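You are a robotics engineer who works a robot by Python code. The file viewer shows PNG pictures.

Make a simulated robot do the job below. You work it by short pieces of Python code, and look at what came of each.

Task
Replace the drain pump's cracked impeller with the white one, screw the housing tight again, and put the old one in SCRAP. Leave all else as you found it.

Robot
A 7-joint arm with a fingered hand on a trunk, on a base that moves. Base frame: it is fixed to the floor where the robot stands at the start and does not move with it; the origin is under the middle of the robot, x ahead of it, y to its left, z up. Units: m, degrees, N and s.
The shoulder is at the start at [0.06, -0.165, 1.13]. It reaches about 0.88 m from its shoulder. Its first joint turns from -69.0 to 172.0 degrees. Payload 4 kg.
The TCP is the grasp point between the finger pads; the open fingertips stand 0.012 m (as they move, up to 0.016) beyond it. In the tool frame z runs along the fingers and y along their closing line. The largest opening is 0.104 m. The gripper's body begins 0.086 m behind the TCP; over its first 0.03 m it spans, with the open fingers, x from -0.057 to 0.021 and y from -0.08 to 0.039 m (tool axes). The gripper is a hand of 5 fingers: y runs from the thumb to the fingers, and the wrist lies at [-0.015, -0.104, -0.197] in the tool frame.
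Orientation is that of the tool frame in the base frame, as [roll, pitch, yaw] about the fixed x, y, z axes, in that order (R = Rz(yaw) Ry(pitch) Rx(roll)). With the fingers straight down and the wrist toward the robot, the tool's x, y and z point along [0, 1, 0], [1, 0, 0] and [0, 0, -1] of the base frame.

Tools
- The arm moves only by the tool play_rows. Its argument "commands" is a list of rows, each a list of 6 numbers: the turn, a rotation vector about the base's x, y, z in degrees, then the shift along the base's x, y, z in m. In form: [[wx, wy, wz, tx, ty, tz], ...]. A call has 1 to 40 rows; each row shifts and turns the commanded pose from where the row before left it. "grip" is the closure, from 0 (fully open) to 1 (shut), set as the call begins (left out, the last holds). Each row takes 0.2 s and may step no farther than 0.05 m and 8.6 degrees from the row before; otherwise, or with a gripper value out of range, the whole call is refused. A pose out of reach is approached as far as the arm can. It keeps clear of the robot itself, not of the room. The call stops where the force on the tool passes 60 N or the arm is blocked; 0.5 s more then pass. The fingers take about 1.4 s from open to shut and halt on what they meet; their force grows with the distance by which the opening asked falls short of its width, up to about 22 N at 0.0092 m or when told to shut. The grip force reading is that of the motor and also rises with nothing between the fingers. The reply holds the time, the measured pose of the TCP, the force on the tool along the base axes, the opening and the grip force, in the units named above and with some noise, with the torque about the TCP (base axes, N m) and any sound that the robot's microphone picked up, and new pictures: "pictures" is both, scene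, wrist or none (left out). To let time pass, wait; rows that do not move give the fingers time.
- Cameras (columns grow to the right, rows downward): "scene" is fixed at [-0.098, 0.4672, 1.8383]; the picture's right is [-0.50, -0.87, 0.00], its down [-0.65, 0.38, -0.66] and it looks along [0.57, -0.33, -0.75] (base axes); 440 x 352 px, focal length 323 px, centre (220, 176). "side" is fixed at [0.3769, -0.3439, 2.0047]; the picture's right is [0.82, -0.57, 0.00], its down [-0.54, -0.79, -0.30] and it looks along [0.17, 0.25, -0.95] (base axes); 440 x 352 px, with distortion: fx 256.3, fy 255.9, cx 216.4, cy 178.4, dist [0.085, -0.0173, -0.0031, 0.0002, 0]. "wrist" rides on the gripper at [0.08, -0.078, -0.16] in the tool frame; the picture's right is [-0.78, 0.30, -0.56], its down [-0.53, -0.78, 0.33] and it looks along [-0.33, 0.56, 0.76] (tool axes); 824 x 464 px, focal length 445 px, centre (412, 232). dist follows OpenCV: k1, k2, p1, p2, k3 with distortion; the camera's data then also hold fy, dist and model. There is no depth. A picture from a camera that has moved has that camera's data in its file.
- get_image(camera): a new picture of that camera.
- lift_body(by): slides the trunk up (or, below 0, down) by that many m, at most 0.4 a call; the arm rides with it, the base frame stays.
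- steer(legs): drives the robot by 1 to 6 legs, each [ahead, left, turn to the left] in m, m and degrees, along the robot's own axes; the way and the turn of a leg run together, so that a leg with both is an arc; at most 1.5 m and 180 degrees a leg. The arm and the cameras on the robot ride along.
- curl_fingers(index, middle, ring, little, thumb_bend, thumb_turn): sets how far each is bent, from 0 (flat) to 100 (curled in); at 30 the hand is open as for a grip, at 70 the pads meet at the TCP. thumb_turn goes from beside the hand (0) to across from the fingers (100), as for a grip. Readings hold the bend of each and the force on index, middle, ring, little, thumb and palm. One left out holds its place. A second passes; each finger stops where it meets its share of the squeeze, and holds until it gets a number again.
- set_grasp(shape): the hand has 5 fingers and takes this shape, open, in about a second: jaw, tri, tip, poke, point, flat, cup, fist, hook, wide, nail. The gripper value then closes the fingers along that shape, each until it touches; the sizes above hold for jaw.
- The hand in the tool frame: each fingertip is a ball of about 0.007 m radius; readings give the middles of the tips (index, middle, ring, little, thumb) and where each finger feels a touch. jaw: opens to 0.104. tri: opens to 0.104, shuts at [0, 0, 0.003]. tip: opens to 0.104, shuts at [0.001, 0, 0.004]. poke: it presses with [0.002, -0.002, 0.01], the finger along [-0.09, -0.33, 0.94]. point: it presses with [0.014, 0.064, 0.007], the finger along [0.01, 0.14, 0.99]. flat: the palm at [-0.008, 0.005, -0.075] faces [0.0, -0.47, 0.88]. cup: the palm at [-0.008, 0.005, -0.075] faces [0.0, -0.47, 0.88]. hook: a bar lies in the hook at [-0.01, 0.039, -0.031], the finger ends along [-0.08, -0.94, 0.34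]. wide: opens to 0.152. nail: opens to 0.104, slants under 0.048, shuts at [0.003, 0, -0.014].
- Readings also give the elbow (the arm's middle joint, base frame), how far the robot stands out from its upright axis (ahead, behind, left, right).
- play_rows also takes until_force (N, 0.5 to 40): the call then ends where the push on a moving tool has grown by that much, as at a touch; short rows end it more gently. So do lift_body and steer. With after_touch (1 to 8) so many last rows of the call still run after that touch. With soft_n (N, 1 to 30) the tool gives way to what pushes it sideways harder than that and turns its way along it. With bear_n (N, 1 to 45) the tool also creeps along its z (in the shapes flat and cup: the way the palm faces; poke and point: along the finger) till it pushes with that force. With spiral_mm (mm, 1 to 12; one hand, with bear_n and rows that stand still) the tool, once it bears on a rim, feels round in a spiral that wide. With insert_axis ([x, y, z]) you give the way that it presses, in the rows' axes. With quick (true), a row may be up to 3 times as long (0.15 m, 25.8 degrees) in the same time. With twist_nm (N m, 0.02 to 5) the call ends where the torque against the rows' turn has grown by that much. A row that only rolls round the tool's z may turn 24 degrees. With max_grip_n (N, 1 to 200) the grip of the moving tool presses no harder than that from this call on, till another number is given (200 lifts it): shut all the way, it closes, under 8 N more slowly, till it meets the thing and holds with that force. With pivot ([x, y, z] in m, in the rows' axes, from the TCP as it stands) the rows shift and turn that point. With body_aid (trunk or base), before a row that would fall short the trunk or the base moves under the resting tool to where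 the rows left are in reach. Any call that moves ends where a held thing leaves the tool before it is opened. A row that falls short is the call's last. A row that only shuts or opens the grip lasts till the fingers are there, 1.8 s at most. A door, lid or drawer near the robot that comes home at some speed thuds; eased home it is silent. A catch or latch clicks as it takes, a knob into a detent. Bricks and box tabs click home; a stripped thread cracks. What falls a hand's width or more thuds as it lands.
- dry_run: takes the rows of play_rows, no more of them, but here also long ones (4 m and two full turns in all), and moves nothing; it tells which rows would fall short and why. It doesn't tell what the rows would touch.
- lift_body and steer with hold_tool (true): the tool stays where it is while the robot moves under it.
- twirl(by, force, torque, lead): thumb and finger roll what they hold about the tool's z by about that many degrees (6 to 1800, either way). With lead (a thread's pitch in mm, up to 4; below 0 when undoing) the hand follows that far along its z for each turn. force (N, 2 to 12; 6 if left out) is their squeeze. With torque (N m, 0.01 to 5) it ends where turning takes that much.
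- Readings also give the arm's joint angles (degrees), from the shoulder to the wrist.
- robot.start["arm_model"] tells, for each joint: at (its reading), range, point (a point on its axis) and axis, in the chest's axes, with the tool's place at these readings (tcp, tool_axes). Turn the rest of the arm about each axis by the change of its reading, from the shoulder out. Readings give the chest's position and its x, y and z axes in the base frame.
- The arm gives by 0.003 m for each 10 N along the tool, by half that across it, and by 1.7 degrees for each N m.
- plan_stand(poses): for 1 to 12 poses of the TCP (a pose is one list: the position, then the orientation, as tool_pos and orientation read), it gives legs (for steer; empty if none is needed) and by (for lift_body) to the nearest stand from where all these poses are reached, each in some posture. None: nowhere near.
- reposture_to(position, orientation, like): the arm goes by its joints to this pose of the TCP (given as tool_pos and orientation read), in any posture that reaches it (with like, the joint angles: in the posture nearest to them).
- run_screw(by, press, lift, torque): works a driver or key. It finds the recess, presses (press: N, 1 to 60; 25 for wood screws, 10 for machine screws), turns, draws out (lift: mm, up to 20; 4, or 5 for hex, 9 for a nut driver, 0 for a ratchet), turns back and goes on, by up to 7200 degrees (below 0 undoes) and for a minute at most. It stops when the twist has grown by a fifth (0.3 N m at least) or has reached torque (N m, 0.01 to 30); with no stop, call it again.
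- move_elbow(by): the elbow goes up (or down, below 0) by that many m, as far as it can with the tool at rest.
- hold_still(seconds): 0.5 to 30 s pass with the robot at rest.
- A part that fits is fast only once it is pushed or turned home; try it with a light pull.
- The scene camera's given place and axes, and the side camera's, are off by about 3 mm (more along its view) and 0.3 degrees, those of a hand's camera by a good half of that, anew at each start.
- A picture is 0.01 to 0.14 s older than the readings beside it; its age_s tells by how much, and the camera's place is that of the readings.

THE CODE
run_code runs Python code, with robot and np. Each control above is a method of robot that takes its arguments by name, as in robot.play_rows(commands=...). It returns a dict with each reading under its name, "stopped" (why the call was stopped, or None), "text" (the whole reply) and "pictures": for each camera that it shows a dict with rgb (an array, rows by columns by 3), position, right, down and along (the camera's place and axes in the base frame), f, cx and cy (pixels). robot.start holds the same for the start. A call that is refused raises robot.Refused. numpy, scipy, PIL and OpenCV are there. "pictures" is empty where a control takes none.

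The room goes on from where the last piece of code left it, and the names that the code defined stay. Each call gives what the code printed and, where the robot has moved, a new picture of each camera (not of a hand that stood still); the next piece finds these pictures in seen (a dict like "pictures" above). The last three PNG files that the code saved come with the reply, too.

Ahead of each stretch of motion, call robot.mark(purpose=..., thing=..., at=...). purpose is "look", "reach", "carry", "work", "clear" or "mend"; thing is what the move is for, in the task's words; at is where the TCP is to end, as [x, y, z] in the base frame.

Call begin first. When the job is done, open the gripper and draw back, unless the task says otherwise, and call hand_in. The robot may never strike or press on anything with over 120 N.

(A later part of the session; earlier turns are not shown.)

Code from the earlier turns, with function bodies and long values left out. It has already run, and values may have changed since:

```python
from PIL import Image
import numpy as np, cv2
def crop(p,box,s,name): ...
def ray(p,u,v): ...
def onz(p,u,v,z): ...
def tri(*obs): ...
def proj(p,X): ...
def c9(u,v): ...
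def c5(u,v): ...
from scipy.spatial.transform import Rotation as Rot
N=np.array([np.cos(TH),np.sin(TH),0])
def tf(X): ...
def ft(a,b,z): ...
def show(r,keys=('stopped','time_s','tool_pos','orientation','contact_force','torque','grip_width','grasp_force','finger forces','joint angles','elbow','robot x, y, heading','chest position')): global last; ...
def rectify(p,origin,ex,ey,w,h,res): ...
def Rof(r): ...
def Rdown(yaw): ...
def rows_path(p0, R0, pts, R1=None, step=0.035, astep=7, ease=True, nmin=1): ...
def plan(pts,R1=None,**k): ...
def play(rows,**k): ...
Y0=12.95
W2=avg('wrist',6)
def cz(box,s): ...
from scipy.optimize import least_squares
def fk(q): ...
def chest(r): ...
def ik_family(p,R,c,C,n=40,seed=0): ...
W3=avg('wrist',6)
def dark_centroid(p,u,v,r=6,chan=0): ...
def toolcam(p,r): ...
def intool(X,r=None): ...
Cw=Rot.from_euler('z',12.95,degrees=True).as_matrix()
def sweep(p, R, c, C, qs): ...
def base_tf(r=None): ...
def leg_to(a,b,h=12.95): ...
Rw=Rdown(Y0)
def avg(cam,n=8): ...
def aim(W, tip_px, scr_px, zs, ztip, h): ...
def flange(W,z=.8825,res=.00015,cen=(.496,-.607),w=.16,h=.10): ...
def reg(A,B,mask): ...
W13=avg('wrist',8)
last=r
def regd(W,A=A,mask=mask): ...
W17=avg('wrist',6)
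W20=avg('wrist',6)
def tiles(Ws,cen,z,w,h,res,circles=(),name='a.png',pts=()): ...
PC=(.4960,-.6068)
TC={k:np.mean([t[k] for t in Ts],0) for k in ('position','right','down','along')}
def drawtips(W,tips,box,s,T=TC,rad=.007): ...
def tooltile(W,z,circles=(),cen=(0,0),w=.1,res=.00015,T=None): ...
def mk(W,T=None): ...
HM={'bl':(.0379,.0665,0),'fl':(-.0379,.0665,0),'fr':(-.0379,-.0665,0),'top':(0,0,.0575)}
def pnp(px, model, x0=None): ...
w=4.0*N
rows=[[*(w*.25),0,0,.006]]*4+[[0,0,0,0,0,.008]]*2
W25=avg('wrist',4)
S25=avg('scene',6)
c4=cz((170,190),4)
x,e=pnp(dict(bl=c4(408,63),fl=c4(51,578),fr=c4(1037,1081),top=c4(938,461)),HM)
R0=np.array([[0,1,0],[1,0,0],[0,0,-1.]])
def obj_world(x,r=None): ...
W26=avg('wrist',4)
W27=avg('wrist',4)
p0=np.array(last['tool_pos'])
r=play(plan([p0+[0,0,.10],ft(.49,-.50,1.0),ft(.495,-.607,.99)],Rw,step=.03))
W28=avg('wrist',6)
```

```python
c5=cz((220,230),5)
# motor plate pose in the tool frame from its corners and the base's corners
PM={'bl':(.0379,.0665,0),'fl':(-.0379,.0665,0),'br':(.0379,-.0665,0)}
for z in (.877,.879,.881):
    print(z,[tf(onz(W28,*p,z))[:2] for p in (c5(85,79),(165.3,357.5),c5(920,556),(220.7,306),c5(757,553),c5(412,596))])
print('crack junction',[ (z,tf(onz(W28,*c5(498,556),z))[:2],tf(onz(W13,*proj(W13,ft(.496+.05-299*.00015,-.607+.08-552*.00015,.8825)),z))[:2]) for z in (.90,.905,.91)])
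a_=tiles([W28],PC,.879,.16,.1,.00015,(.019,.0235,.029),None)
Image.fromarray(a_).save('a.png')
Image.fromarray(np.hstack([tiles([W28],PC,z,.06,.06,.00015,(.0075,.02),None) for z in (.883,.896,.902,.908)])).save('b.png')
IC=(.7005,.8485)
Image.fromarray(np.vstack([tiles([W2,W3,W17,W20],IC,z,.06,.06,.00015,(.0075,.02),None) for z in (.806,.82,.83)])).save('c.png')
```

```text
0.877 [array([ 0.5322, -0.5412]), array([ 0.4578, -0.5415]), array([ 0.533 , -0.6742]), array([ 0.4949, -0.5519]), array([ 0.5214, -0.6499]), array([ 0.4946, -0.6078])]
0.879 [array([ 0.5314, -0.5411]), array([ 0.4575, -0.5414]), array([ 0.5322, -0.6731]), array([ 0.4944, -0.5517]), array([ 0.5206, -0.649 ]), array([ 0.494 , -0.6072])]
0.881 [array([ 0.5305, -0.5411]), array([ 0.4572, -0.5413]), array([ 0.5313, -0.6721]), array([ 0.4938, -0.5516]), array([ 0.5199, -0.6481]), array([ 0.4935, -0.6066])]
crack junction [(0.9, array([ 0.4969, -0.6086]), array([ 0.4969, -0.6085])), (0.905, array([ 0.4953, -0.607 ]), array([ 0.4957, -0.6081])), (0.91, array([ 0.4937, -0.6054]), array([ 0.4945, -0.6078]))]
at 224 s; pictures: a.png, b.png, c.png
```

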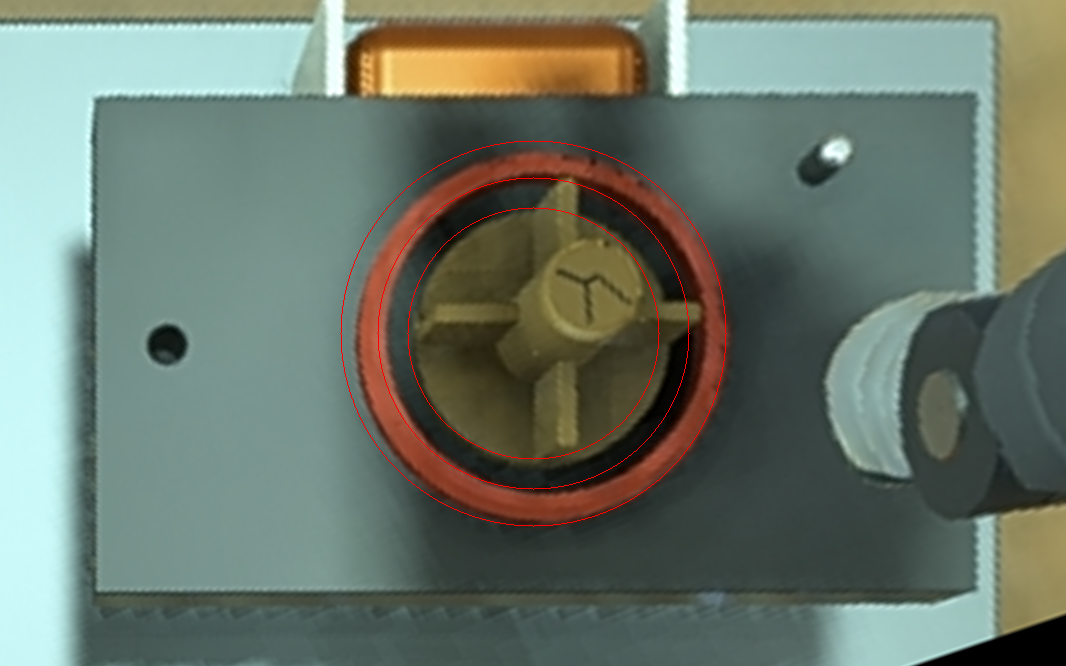

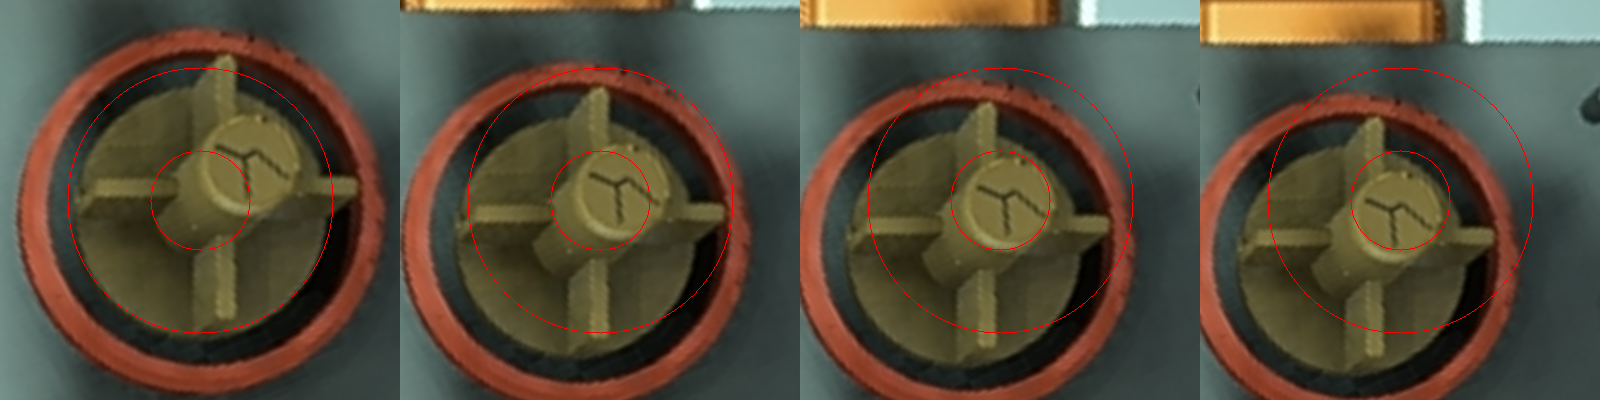

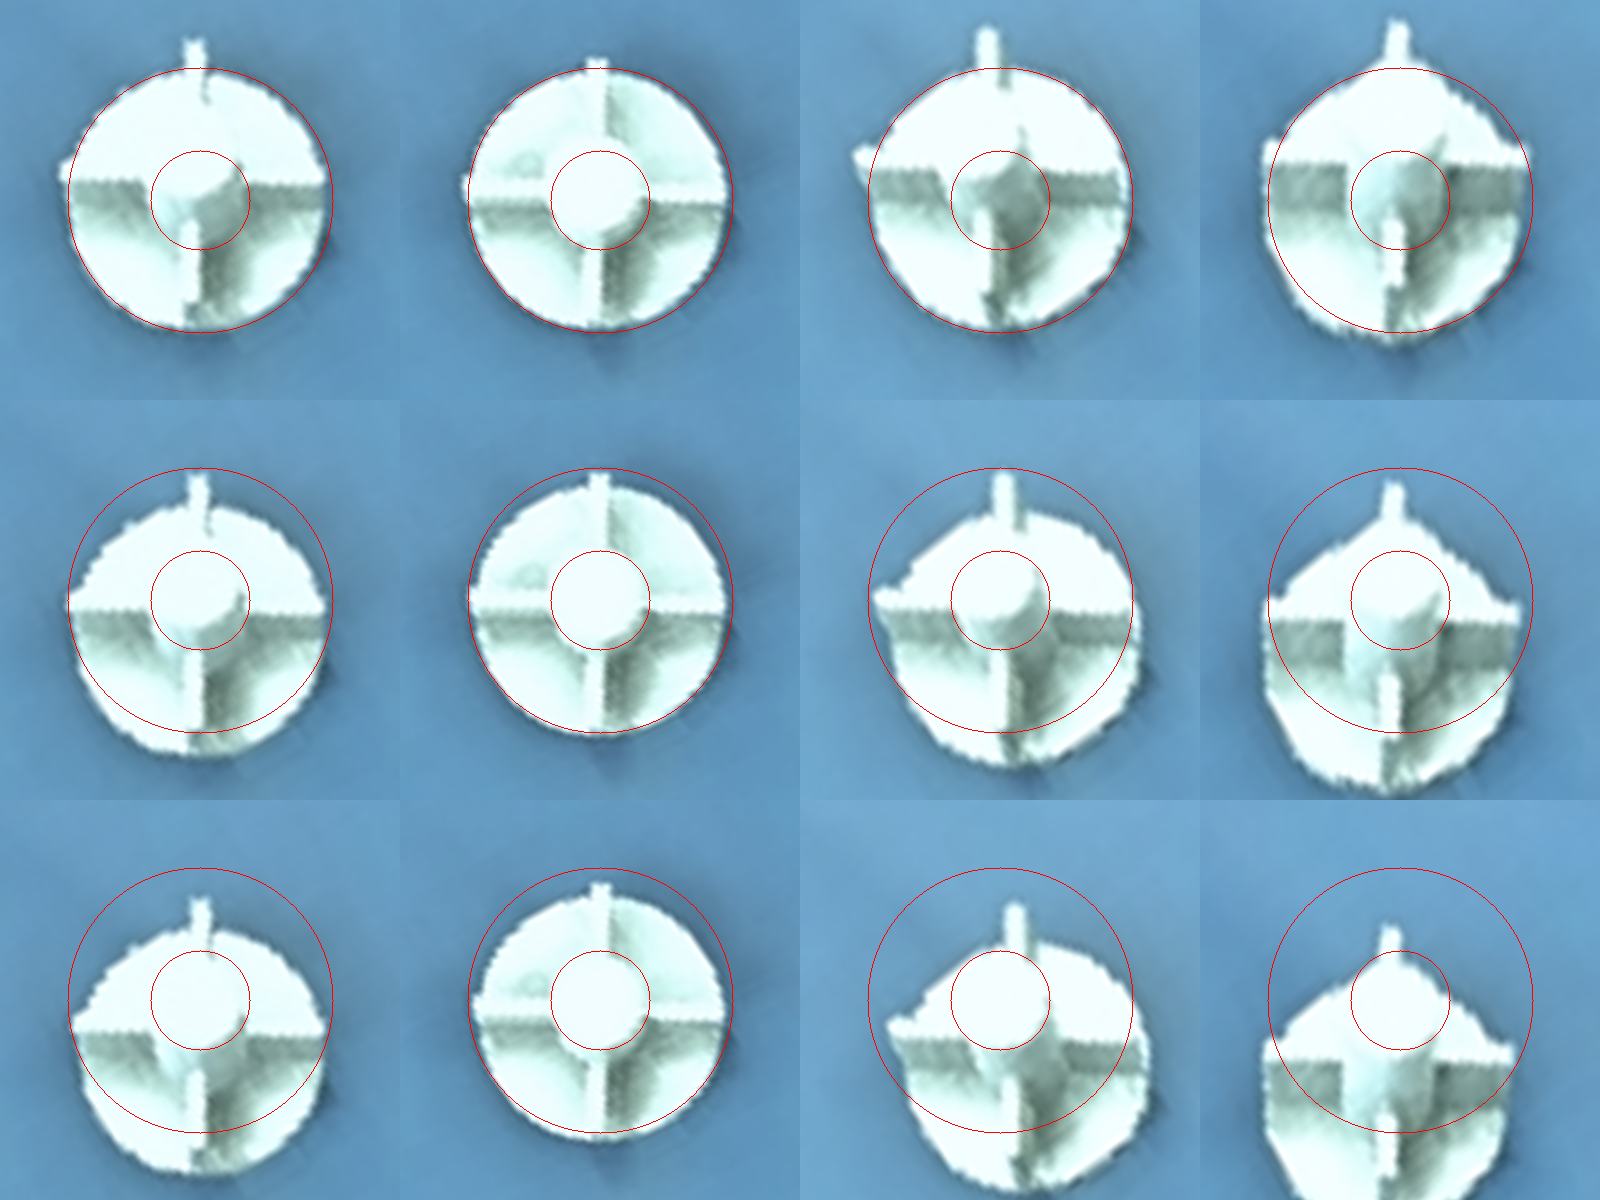

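```python
r=robot.set_grasp(shape='tip');show(r);print(r['fingertips'],r['bend'])
R45=Rdown(Y0+45)
IG=ft(.4945,-.6072,.899)-0.0008*R45.apply([0,1,0])
rows=plan([IG+[0,0,.03]],R45,step=.02)
print(robot.dry_run(commands=rows)['text'])
r=play(rows,grip=0.64);print(r['fingertips'])
W29=avg('wrist',6);r29=last
Image.fromarray(np.hstack([tooltile(W29,last['tool_pos'][2]-z,(.0073,.0187),(0,.0008),w=.08,res=.00012) for z in (.8825,.906)])).save('a.png')
```

```text
stopped None
time_s 224.5
tool_pos [0.618, -0.481, 0.9913]
orientation [-179.9, 0.1, 102.8]
contact_force [-0.6, -0.6, -0.2]
torque [0.0, 0.02, -0.03]
grip_width 0.0976
grasp_force 0.0
finger forces [0.0, 0.0, 0.0, 0.1, 0.1, 0.0]
joint angles [34.7, 54.2, -42.6, 117.1, 36.4, -75.1, 46.7]
elbow [0.3385, -0.7797, 1.1394]
robot x, y, heading [0.0635, -0.3919, 11.3]
chest position [0.0684, -0.3944, 1.3033]
table frame [ 0.4945 -0.6073  0.9913]
[[0.0008, 0.0583, 0.0031], [-0.0092, -0.0033, -0.0418], [-0.0248, -0.0077, -0.0564], [-0.0373, -0.008, -0.0622], [0.0002, -0.0588, 0.002]] [31.0, 90.0, 95.0, 96.0, 33.0, 97.0]
every row is in reach
fingertips at the last pose, as now bent (base frame): [[0.649, -0.433, 0.926], [0.624, -0.491, 0.972], [0.636, -0.502, 0.984], [0.645, -0.509, 0.99], [0.587, -0.533, 0.926]]
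stopped None
time_s 226.8
tool_pos [0.6175, -0.4817, 0.9276]
orientation [179.9, -0.4, 148.2]
contact_force [-0.4, 0.0, 0.4]
torque [-0.05, 0.02, -0.01]
grip_width 0.0358
grasp_force 0.1
finger forces [0.0, 0.0, 0.0, 0.0, 0.0, 0.0]
joint angles [35.4, 57.1, -48.2, 100.1, 73.4, -51.7, -17.7]
elbow [0.3313, -0.7871, 1.1484]
robot x, y, heading [0.0635, -0.3919, 11.3]
chest position [0.0685, -0.3947, 1.3033]
* joints allow a turn about the tool's z of [110.0, -160.0]
table frame [ 0.4938 -0.6078  0.9276]
[[-0.0001, 0.0253, 0.0041], [-0.0097, -0.0032, -0.0473], [-0.0248, -0.0077, -0.0564], [-0.0363, -0.0079, -0.0623], [0.0003, -0.0273, 0.0029]]
at 227 s; pictures: scene, wrist, side, a.png
```

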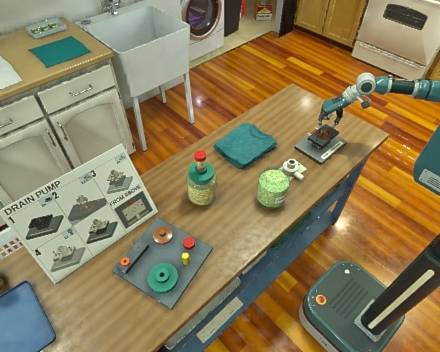

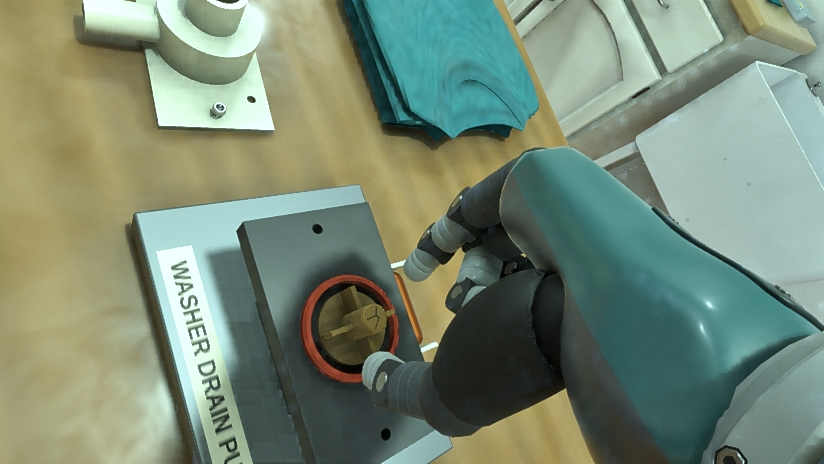

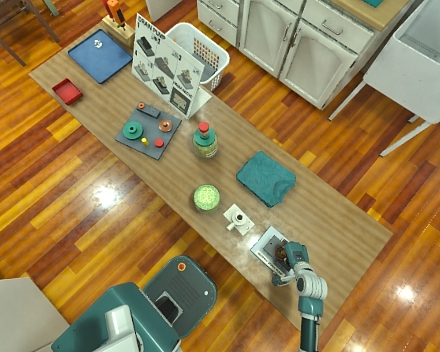

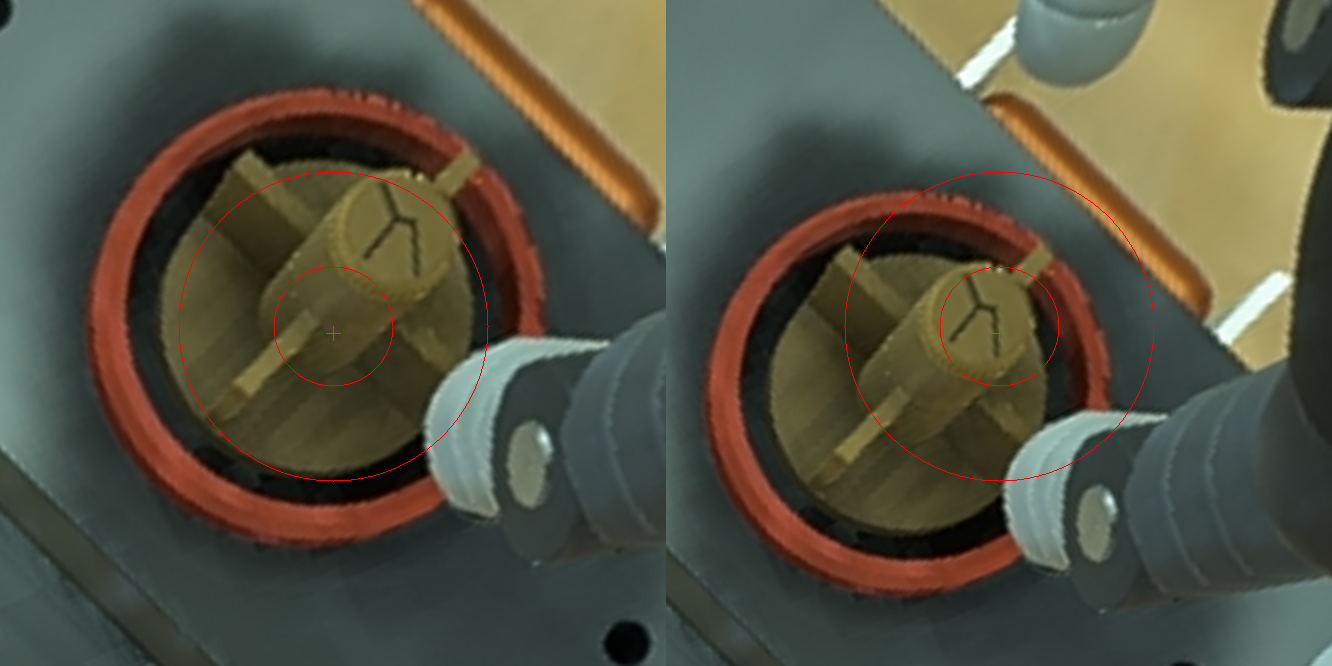

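```python
PM={'bl':(.0373,.0662,0),'fl':(-.0373,.0662,0),'br':(.0373,-.0662,0),'fr':(-.0373,-.0662,0),'h1':(0,.0555,0),'h2':(0,-.0555,0)}
h1=dark_centroid(W29,317,229,8,1);h2=dark_centroid(W29,386,434,9,1);print(h1,h2)
crop(W29,(225,180,385,260),8,'a.png')
x,e=pnp(dict(h1=h1,h2=h2,fl=(243.5,221.5),bl=(366,203)),PM,np.r_[0,0,.05,0,0,45]);print(x,e,obj_world(x))
def pnp4(px,model,r=None,zfix=None):
    # level object: unknown a,b,z,yaw in the table frame
    r=r or last
    Rt=Rof(r);t=np.array(r['tool_pos'])
    def f(x):
        R=Rot.from_euler('z',12.95+x[3],degrees=True)
        res=np.concatenate([proj(TC,Rt.inv().apply(ft(*x[:3])+R.apply(model[k])-t))-np.array(v) for k,v in px.items()])
        return res if zfix is None else np.r_[res,(x[2]-zfix)*1000]
    s=least_squares(f,[.495,-.607,.879,0],x_scale=[.001]*3+[1])
    return s.x,np.abs(s.fun).max().round(2)
x4,e=pnp4(dict(h1=h1,h2=h2,fl=(243.5,221.5),bl=(366,203)),PM);print(x4,e,intool(ft(*x4[:3])))
```

```text
(np.float64(317.48653628117916), np.float64(229.0654761904762)) (np.float64(385.6256434699714), np.float64(434.1785510009533))
[ 0.0008  0.003   0.0513  2.0336  1.1662 44.4894] 0.34 (array([ 0.4952, -0.6048,  0.8763]), array([0.6408, 2.4791, 0.7606]))
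[ 0.4953 -0.6045  0.8758  0.3277] 1.36 [0.0009 0.0033 0.0518]
at 227 s; pictures: a.png
```

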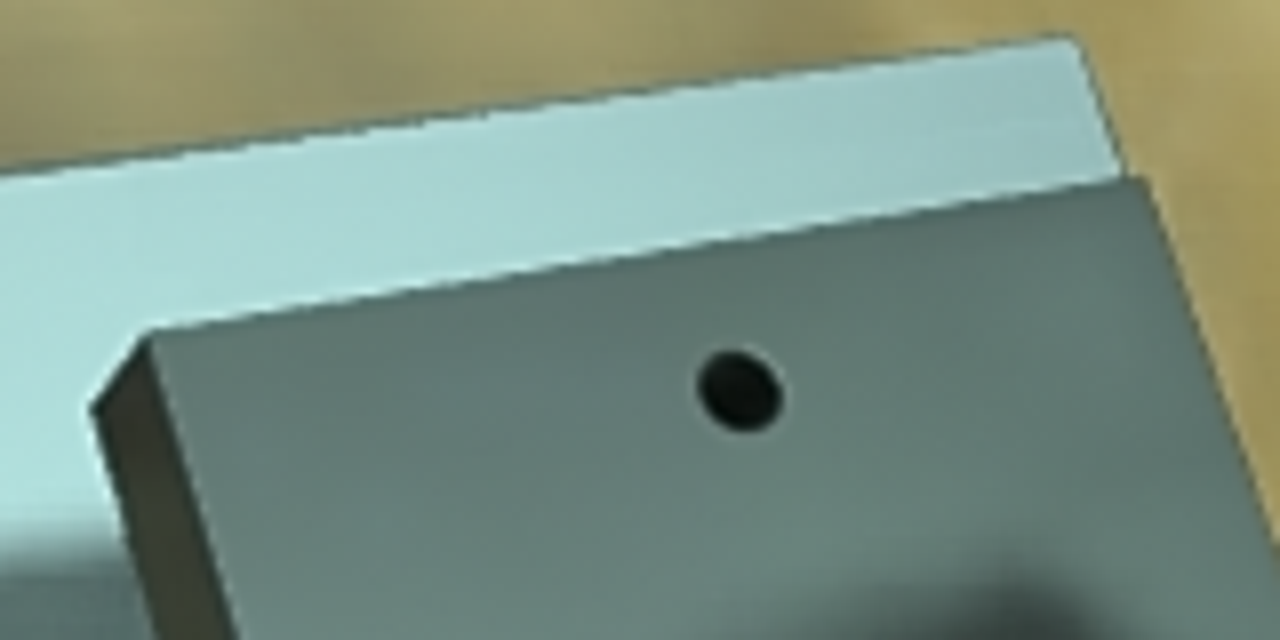

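```python
d=Rof(last).apply([.0014,.0018,0])
rows=[[0,0,0,d[0]*.6,d[1]*.6,-.006],[0,0,0,d[0]*.4,d[1]*.4,-.009],[0,0,0,0,0,-.008],[0,0,0,0,0,-.005],[0,0,0,0,0,-.0015]]
r=play(rows)
W30=avg('wrist',4);r30=last
r=play([[0]*6],grip=1.0)
if r['grasp_force']<15: r=play([[0]*6]*3)
print(r['fingertips'])
W31=avg('wrist',4);r31=last
crop(W30,(290,230,470,410),5,'a.png');crop(W31,(290,230,470,410),5,'b.png')
```

```text
stopped None
time_s 228.1
tool_pos [0.6167, -0.4804, 0.8971]
orientation [179.9, -0.4, 148.2]
contact_force [0.2, -0.3, -0.3]
torque [-0.01, 0.0, 0.01]
grip_width 0.0363
grasp_force 0.1
finger forces [0.0, 0.1, 0.0, 0.1, 0.0, 0.0]
joint angles [33.3, 55.2, -49.1, 97.3, 72.0, -48.9, -19.3]
elbow [0.331, -0.7798, 1.1385]
robot x, y, heading [0.0635, -0.3919, 11.3]
chest position [0.0686, -0.3946, 1.3033]
* joints allow a turn about the tool's z of [120.0, -160.0]
table frame [ 0.4934 -0.6064  0.8971]
stopped None
time_s 230.0
tool_pos [0.617, -0.48, 0.8973]
orientation [179.8, -0.4, 148.2]
contact_force [0.8, 2.0, 0.1]
torque [0.04, 0.01, 0.02]
grip_width 0.0065
grasp_force 22.4
finger forces [21.4, 0.0, 0.1, 0.1, 19.9, 0.0]
joint angles [33.3, 55.3, -49.1, 97.3, 72.1, -48.8, -19.3]
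elbow [0.331, -0.7798, 1.1385]
robot x, y, heading [0.0636, -0.3918, 11.3]
chest position [0.0687, -0.3942, 1.3033]
* mean force [0.3, 0.85, 0.01]
* touch [[0.0008, 0.0063, 0.003], None, None, None, [-0.0001, -0.0082, 0.0022]]
* joints allow a turn about the tool's z of [120.0, -160.0]
table frame [ 0.4937 -0.6061  0.8973]
[[0.0025, 0.0105, 0.0048], [-0.0084, -0.004, -0.0533], [-0.0248, -0.0072, -0.0602], [-0.0352, -0.0081, -0.0674], [-0.0004, -0.0132, 0.0015]]
at 230 s; pictures: scene, wrist, side, a.png, b.png
```

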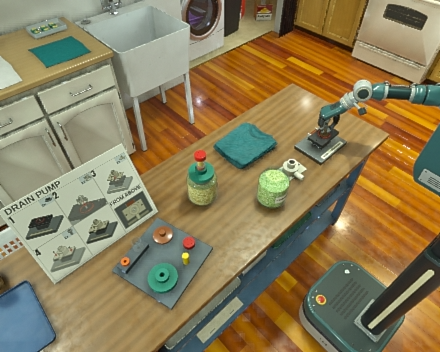

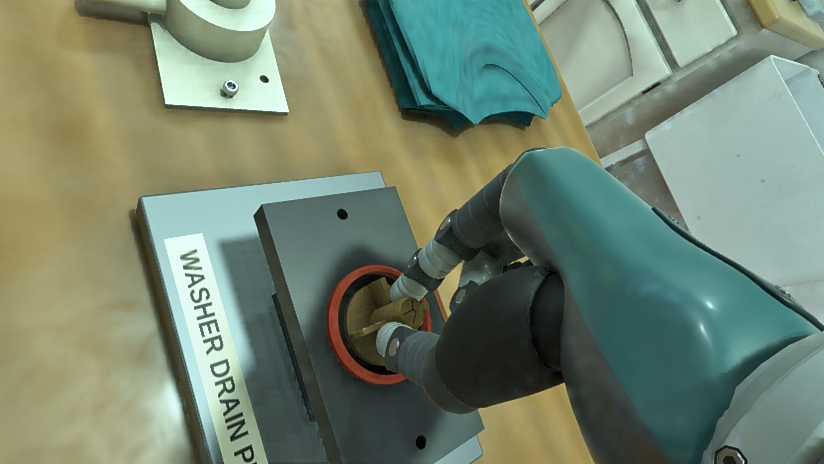

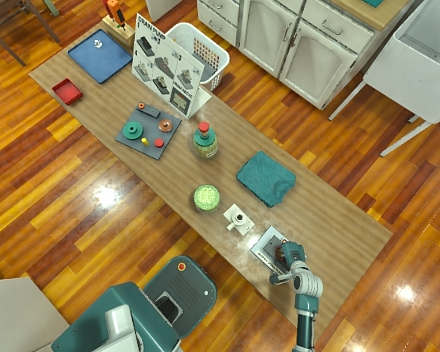

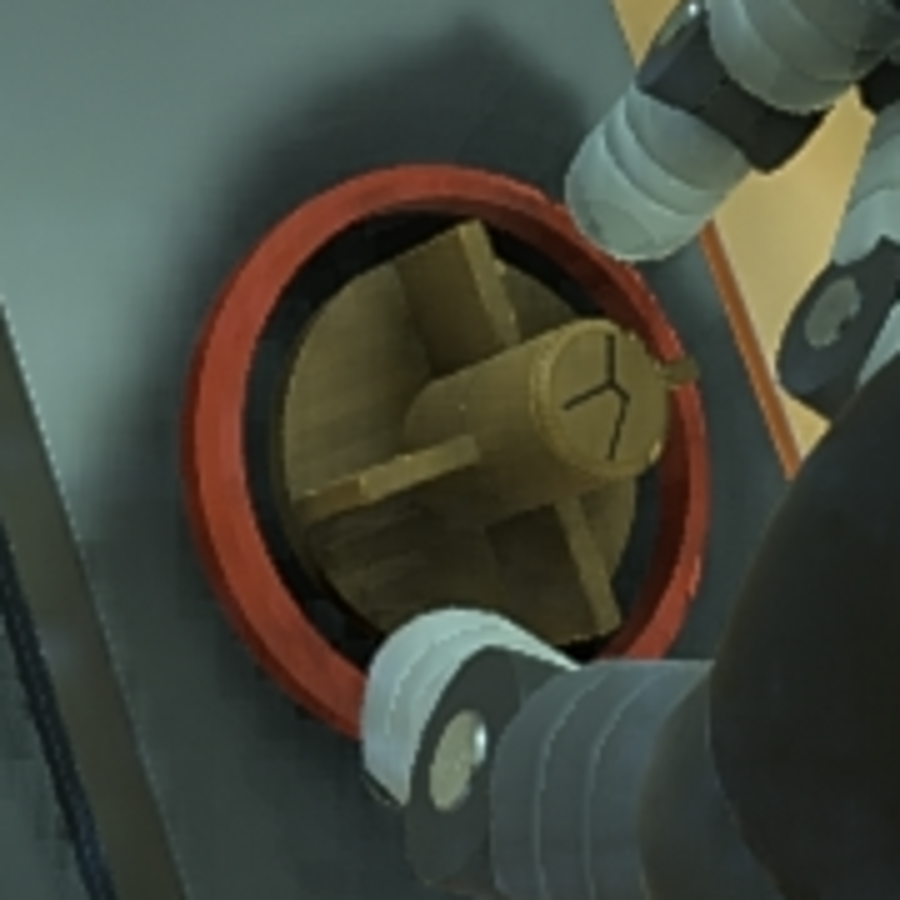

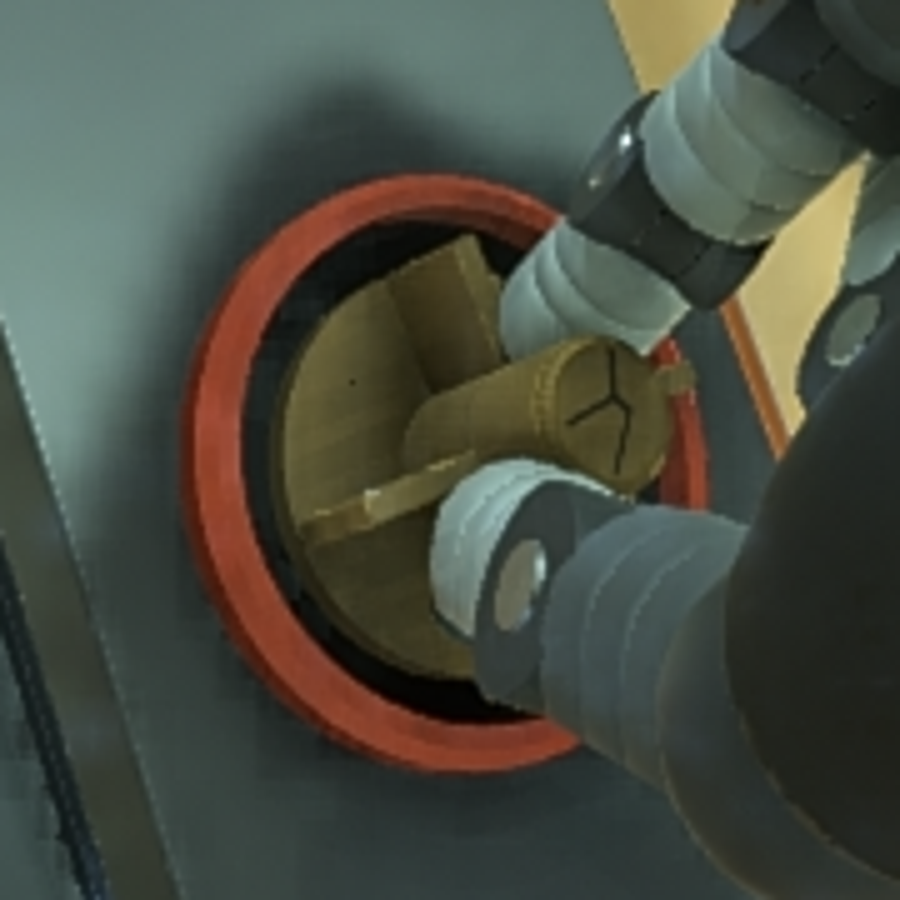

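```python
robot.mark(purpose='work',thing='cracked impeller: pull it off the shaft',at=list(map(float,np.array(last['tool_pos'])+[0,0,.04])))
r=play([[0,0,0,0,0,.001],[0,0,0,0,0,.001],[0]*6,[0]*6])
W32=avg('wrist',3)
r=play([[0,0,0,0,0,.002]]*3+[[0,0,0,0,0,.004]]*8,until_force=22)
print(r['fingertips'])
W33=avg('wrist',6);r33=last
crop(W32,(290,230,470,410),5,'a.png');crop(W33,(290,230,470,410),5,'b.png')
```

```text
stopped None
time_s 231.0
tool_pos [0.6172, -0.4804, 0.8995]
orientation [179.8, -0.4, 148.2]
contact_force [1.9, 2.4, -0.6]
torque [0.02, -0.06, -0.04]
grip_width 0.0059
grasp_force 21.8
finger forces [21.5, 0.1, 0.0, 0.0, 19.2, 0.0]
joint angles [33.5, 55.4, -49.0, 97.5, 72.2, -49.0, -19.3]
elbow [0.3327, -0.783, 1.1385]
robot x, y, heading [0.0635, -0.3918, 11.3]
chest position [0.0688, -0.3941, 1.3033]
* mean force [0.94, 1.96, -0.53]
* touch [[0.0014, 0.0058, 0.004], None, None, None, [-0.0002, -0.008, 0.0016]]
* joints allow a turn about the tool's z of [120.0, -160.0]
table frame [ 0.4938 -0.6065  0.8995]
stopped None
time_s 233.7
tool_pos [0.6186, -0.4819, 0.9385]
orientation [179.9, -0.2, 148.1]
contact_force [0.3, 0.5, 0.2]
torque [-0.01, 0.0, 0.01]
grip_width 0.006
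grasp_force 21.9
finger forces [20.8, 0.0, 0.1, 0.1, 20.7, 0.0]
joint angles [37.1, 57.9, -49.1, 101.2, 73.8, -52.3, -16.2]
elbow [0.3347, -0.7905, 1.1531]
robot x, y, heading [0.0635, -0.3919, 11.3]
chest position [0.0683, -0.3948, 1.3034]
* touch [[0.0008, 0.0067, 0.004], None, None, None, [-0.0013, -0.008, 0.0032]]
* joints allow a turn about the tool's z of [110.0, -160.0]
table frame [ 0.4949 -0.6083  0.9385]
[[0.0015, 0.0086, 0.0039], [-0.0088, -0.0028, -0.0593], [-0.0265, -0.0046, -0.0652], [-0.0368, -0.0046, -0.0692], [-0.0004, -0.0132, 0.0015]]
at 234 s; pictures: scene, wrist, side, a.png, b.png
```

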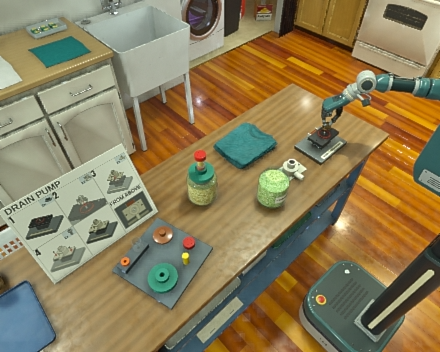

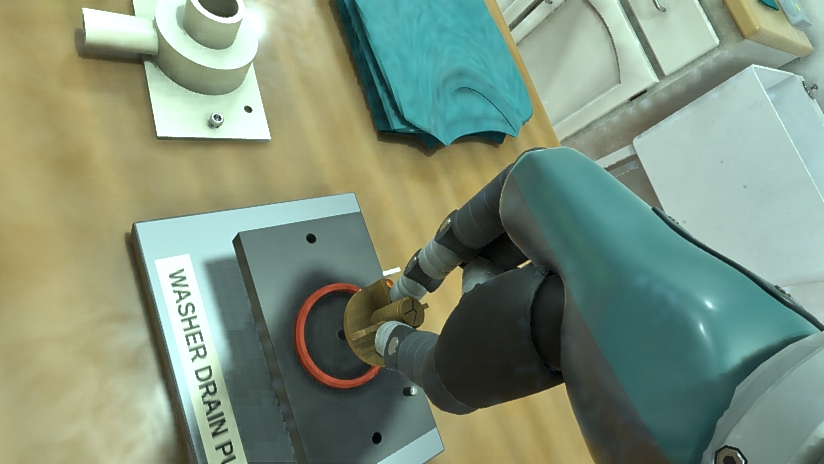

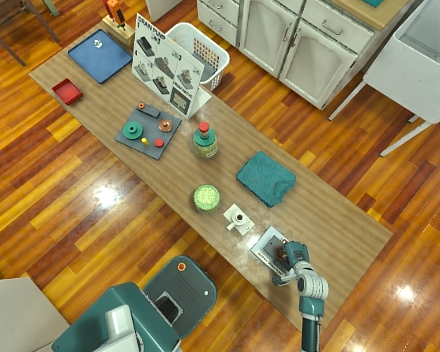

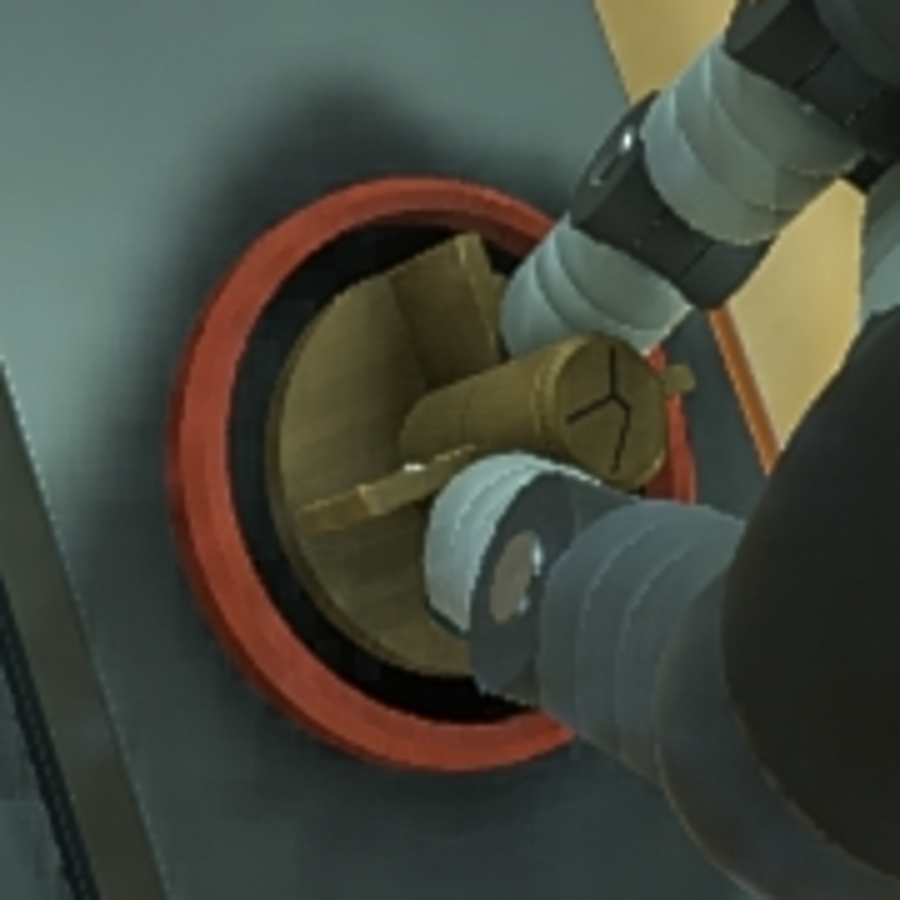

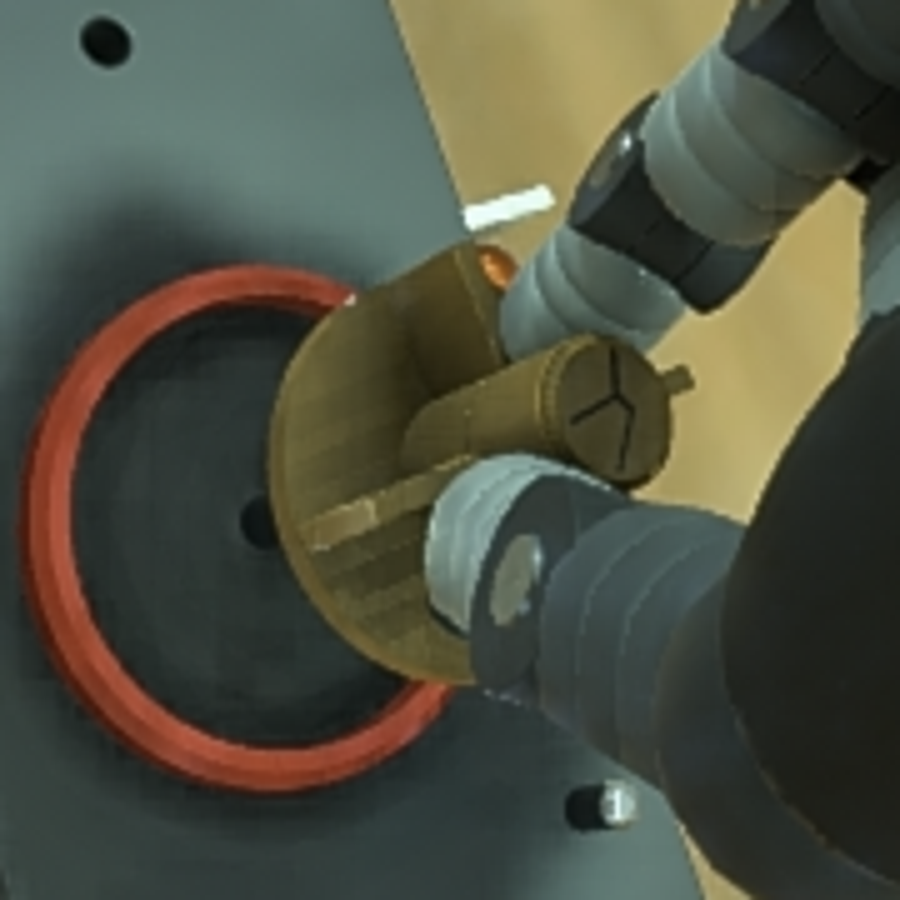

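```python
OLD=ft(.60,.84,.822)
robot.mark(purpose='carry',thing='cracked impeller, to the parts tray by SCRAP',at=list(map(float,OLD)))
p0=np.array(last['tool_pos'])
r=play(plan([p0+[0,0,.03],ft(.47,-.56,1.0)],R45,step=.03))
W34=avg('wrist',6);r34=last
leg=leg_to(0.025,0.93);print(leg)
r=robot.steer(legs=[leg]);show(r);print(base_tf())
W35=avg('wrist',6);r35=last
crop(W34,(290,290,470,464),6,'a.png')
```

```text
stopped None
time_s 235.2
tool_pos [0.582, -0.4391, 1.0017]
orientation [179.9, -0.2, 148.1]
contact_force [0.5, -0.5, -1.2]
torque [-0.02, 0.03, -0.03]
grip_width 0.006
grasp_force 22.0
finger forces [20.8, 0.0, 0.0, 0.1, 20.6, 0.0]
joint angles [41.2, 58.0, -48.0, 113.7, 68.9, -60.3, -2.0]
elbow [0.3481, -0.7891, 1.167]
robot x, y, heading [0.0635, -0.3919, 11.3]
chest position [0.0682, -0.3945, 1.3034]
* touch [[0.0011, 0.0058, 0.0043], None, None, None, [0.0, -0.008, 0.0011]]
* joints allow a turn about the tool's z of [90.0, -180.0]
table frame [ 0.4688 -0.5584  1.0017]
[0.03184011732695638, 1.3267587933654776, 1.6499999999999986]
stopped None
time_s 241.8
tool_pos [0.3312, 0.9041, 1.0008]
orientation [-179.7, 0.1, 149.8]
contact_force [-0.2, 0.2, -0.4]
torque [-0.01, -0.04, 0.02]
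grip_width 0.0056
grasp_force 21.8
finger forces [20.7, 0.0, 0.0, 0.0, 20.3, 0.0]
joint angles [41.4, 57.9, -48.2, 113.7, 68.5, -60.8, -1.9]
elbow [0.1033, 0.5508, 1.1651]
robot x, y, heading [-0.1843, 0.9421, 12.7]
chest position [-0.1852, 0.9371, 1.3025]
* touch [[0.001, 0.0058, 0.0035], None, None, None, [0.0004, -0.0072, 0.0028]]
table frame [0.5254 0.8069 1.0008]
(np.float64(0.03151272778011225), np.float64(0.9594403827168506), 12.7)
at 242 s; pictures: scene, wrist, side, a.png
```

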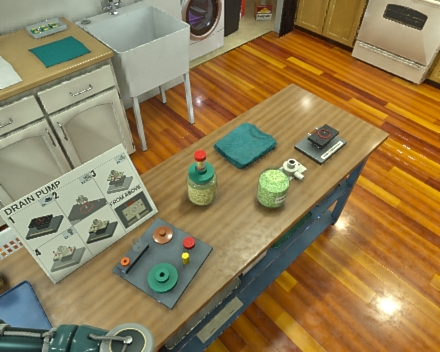

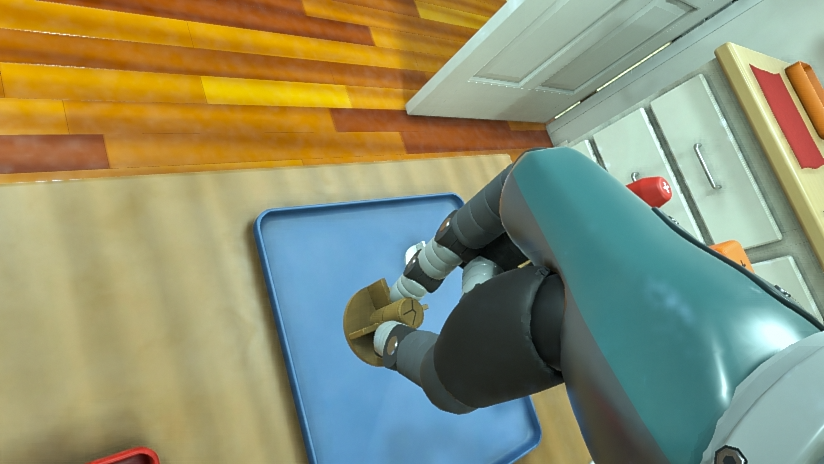

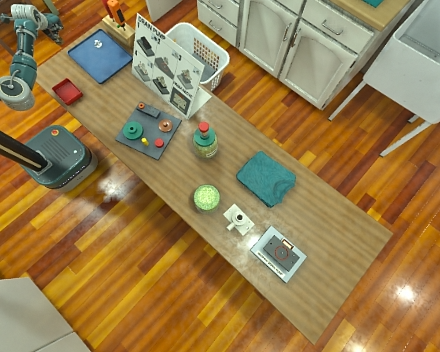

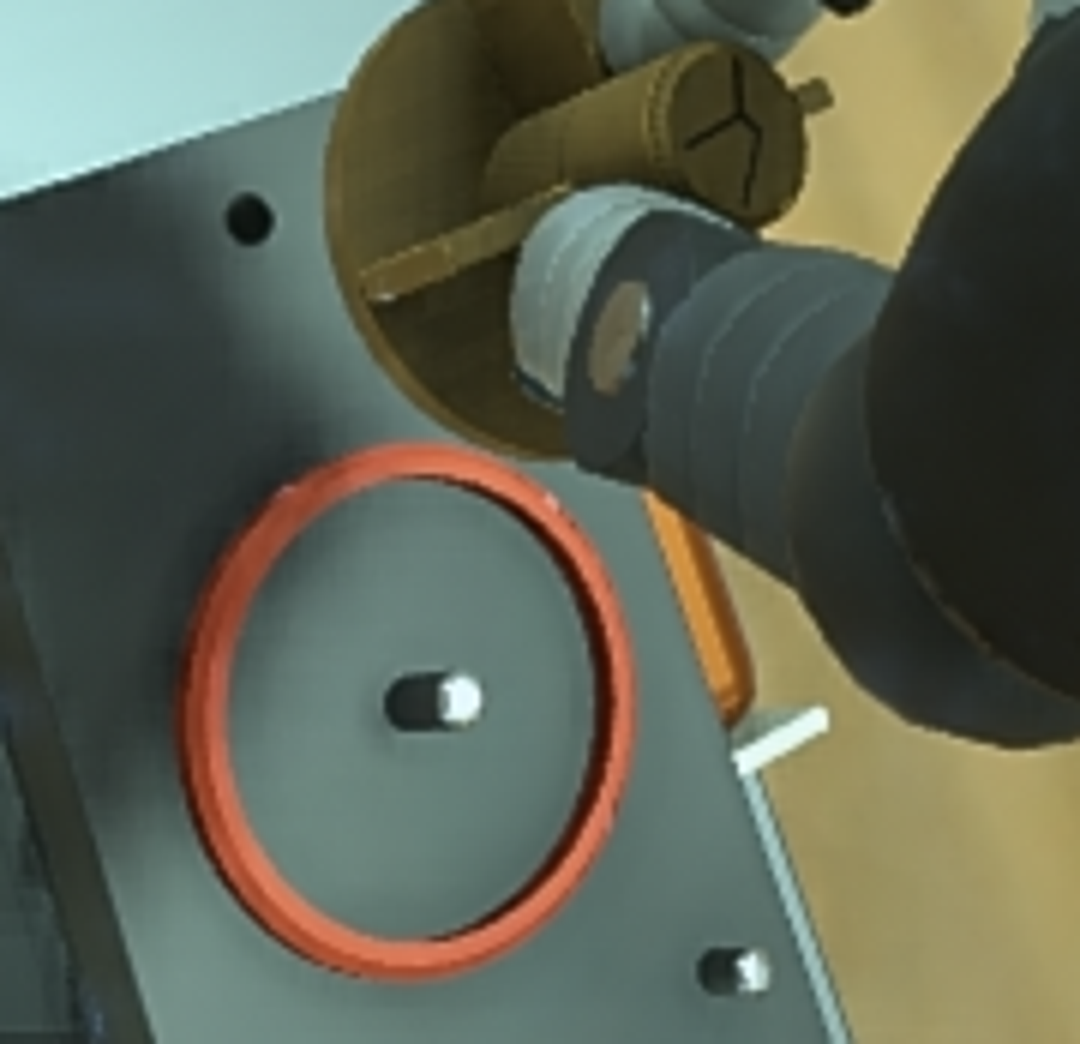

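```python
r=play(plan([ft(.60,.84,.90),ft(.60,.84,.832)],R45,step=.03))
W36=avg('wrist',4);r36=last
r=play([[0,0,0,0,0,-.002]]*8,until_force=2.5)
W37=avg('wrist',4);r37=last
crop(W37,(290,150,520,410),4,'a.png')
```

```text
stopped None
time_s 244.1
tool_pos [0.3945, 0.9517, 0.8306]
orientation [-179.8, -0.2, 148.2]
contact_force [0.2, -0.1, -0.3]
torque [0.01, 0.0, -0.01]
grip_width 0.0056
grasp_force 21.2
finger forces [20.5, 0.1, 0.0, 0.0, 20.2, 0.1]
joint angles [37.1, 38.0, -54.8, 82.1, 60.9, -46.1, -15.5]
elbow [0.1218, 0.6398, 1.087]
robot x, y, heading [-0.1843, 0.9418, 12.7]
chest position [-0.184, 0.9359, 1.303]
* touch [[0.0016, 0.0058, 0.0042], None, None, None, [-0.0008, -0.0083, 0.0033]]
* joints allow a turn about the tool's z of [190.0, -90.0]
table frame [0.5977 0.8391 0.8306]
stopped stopped in row 5: the force on the tool changed by as much as was asked; the commanded pose now lies on the row's line, as far along as the tool got
time_s 245.5
tool_pos [0.3966, 0.9539, 0.8273]
orientation [-179.8, -0.2, 148.2]
contact_force [-0.9, -0.2, 0.4]
torque [0.01, 0.01, 0.01]
grip_width 0.0055
grasp_force 21.8
finger forces [20.9, 0.0, 0.0, 0.0, 20.5, 0.0]
joint angles [37.0, 37.6, -54.9, 81.1, 61.1, -45.6, -16.2]
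elbow [0.1242, 0.6407, 1.0884]
robot x, y, heading [-0.1843, 0.9418, 12.7]
chest position [-0.1842, 0.9359, 1.303]
* touch [[0.0, 0.0049, 0.0036], None, None, None, [0.0002, -0.0093, 0.0026]]
* joints allow a turn about the tool's z of [190.0, -90.0]
* stopped in row 5 the force on the tool changed by as much as was asked; the commanded pose now lies on the row's line, as far along as the tool got
table frame [0.6003 0.8408 0.8273]
at 246 s; pictures: scene, wrist, side, a.png
```

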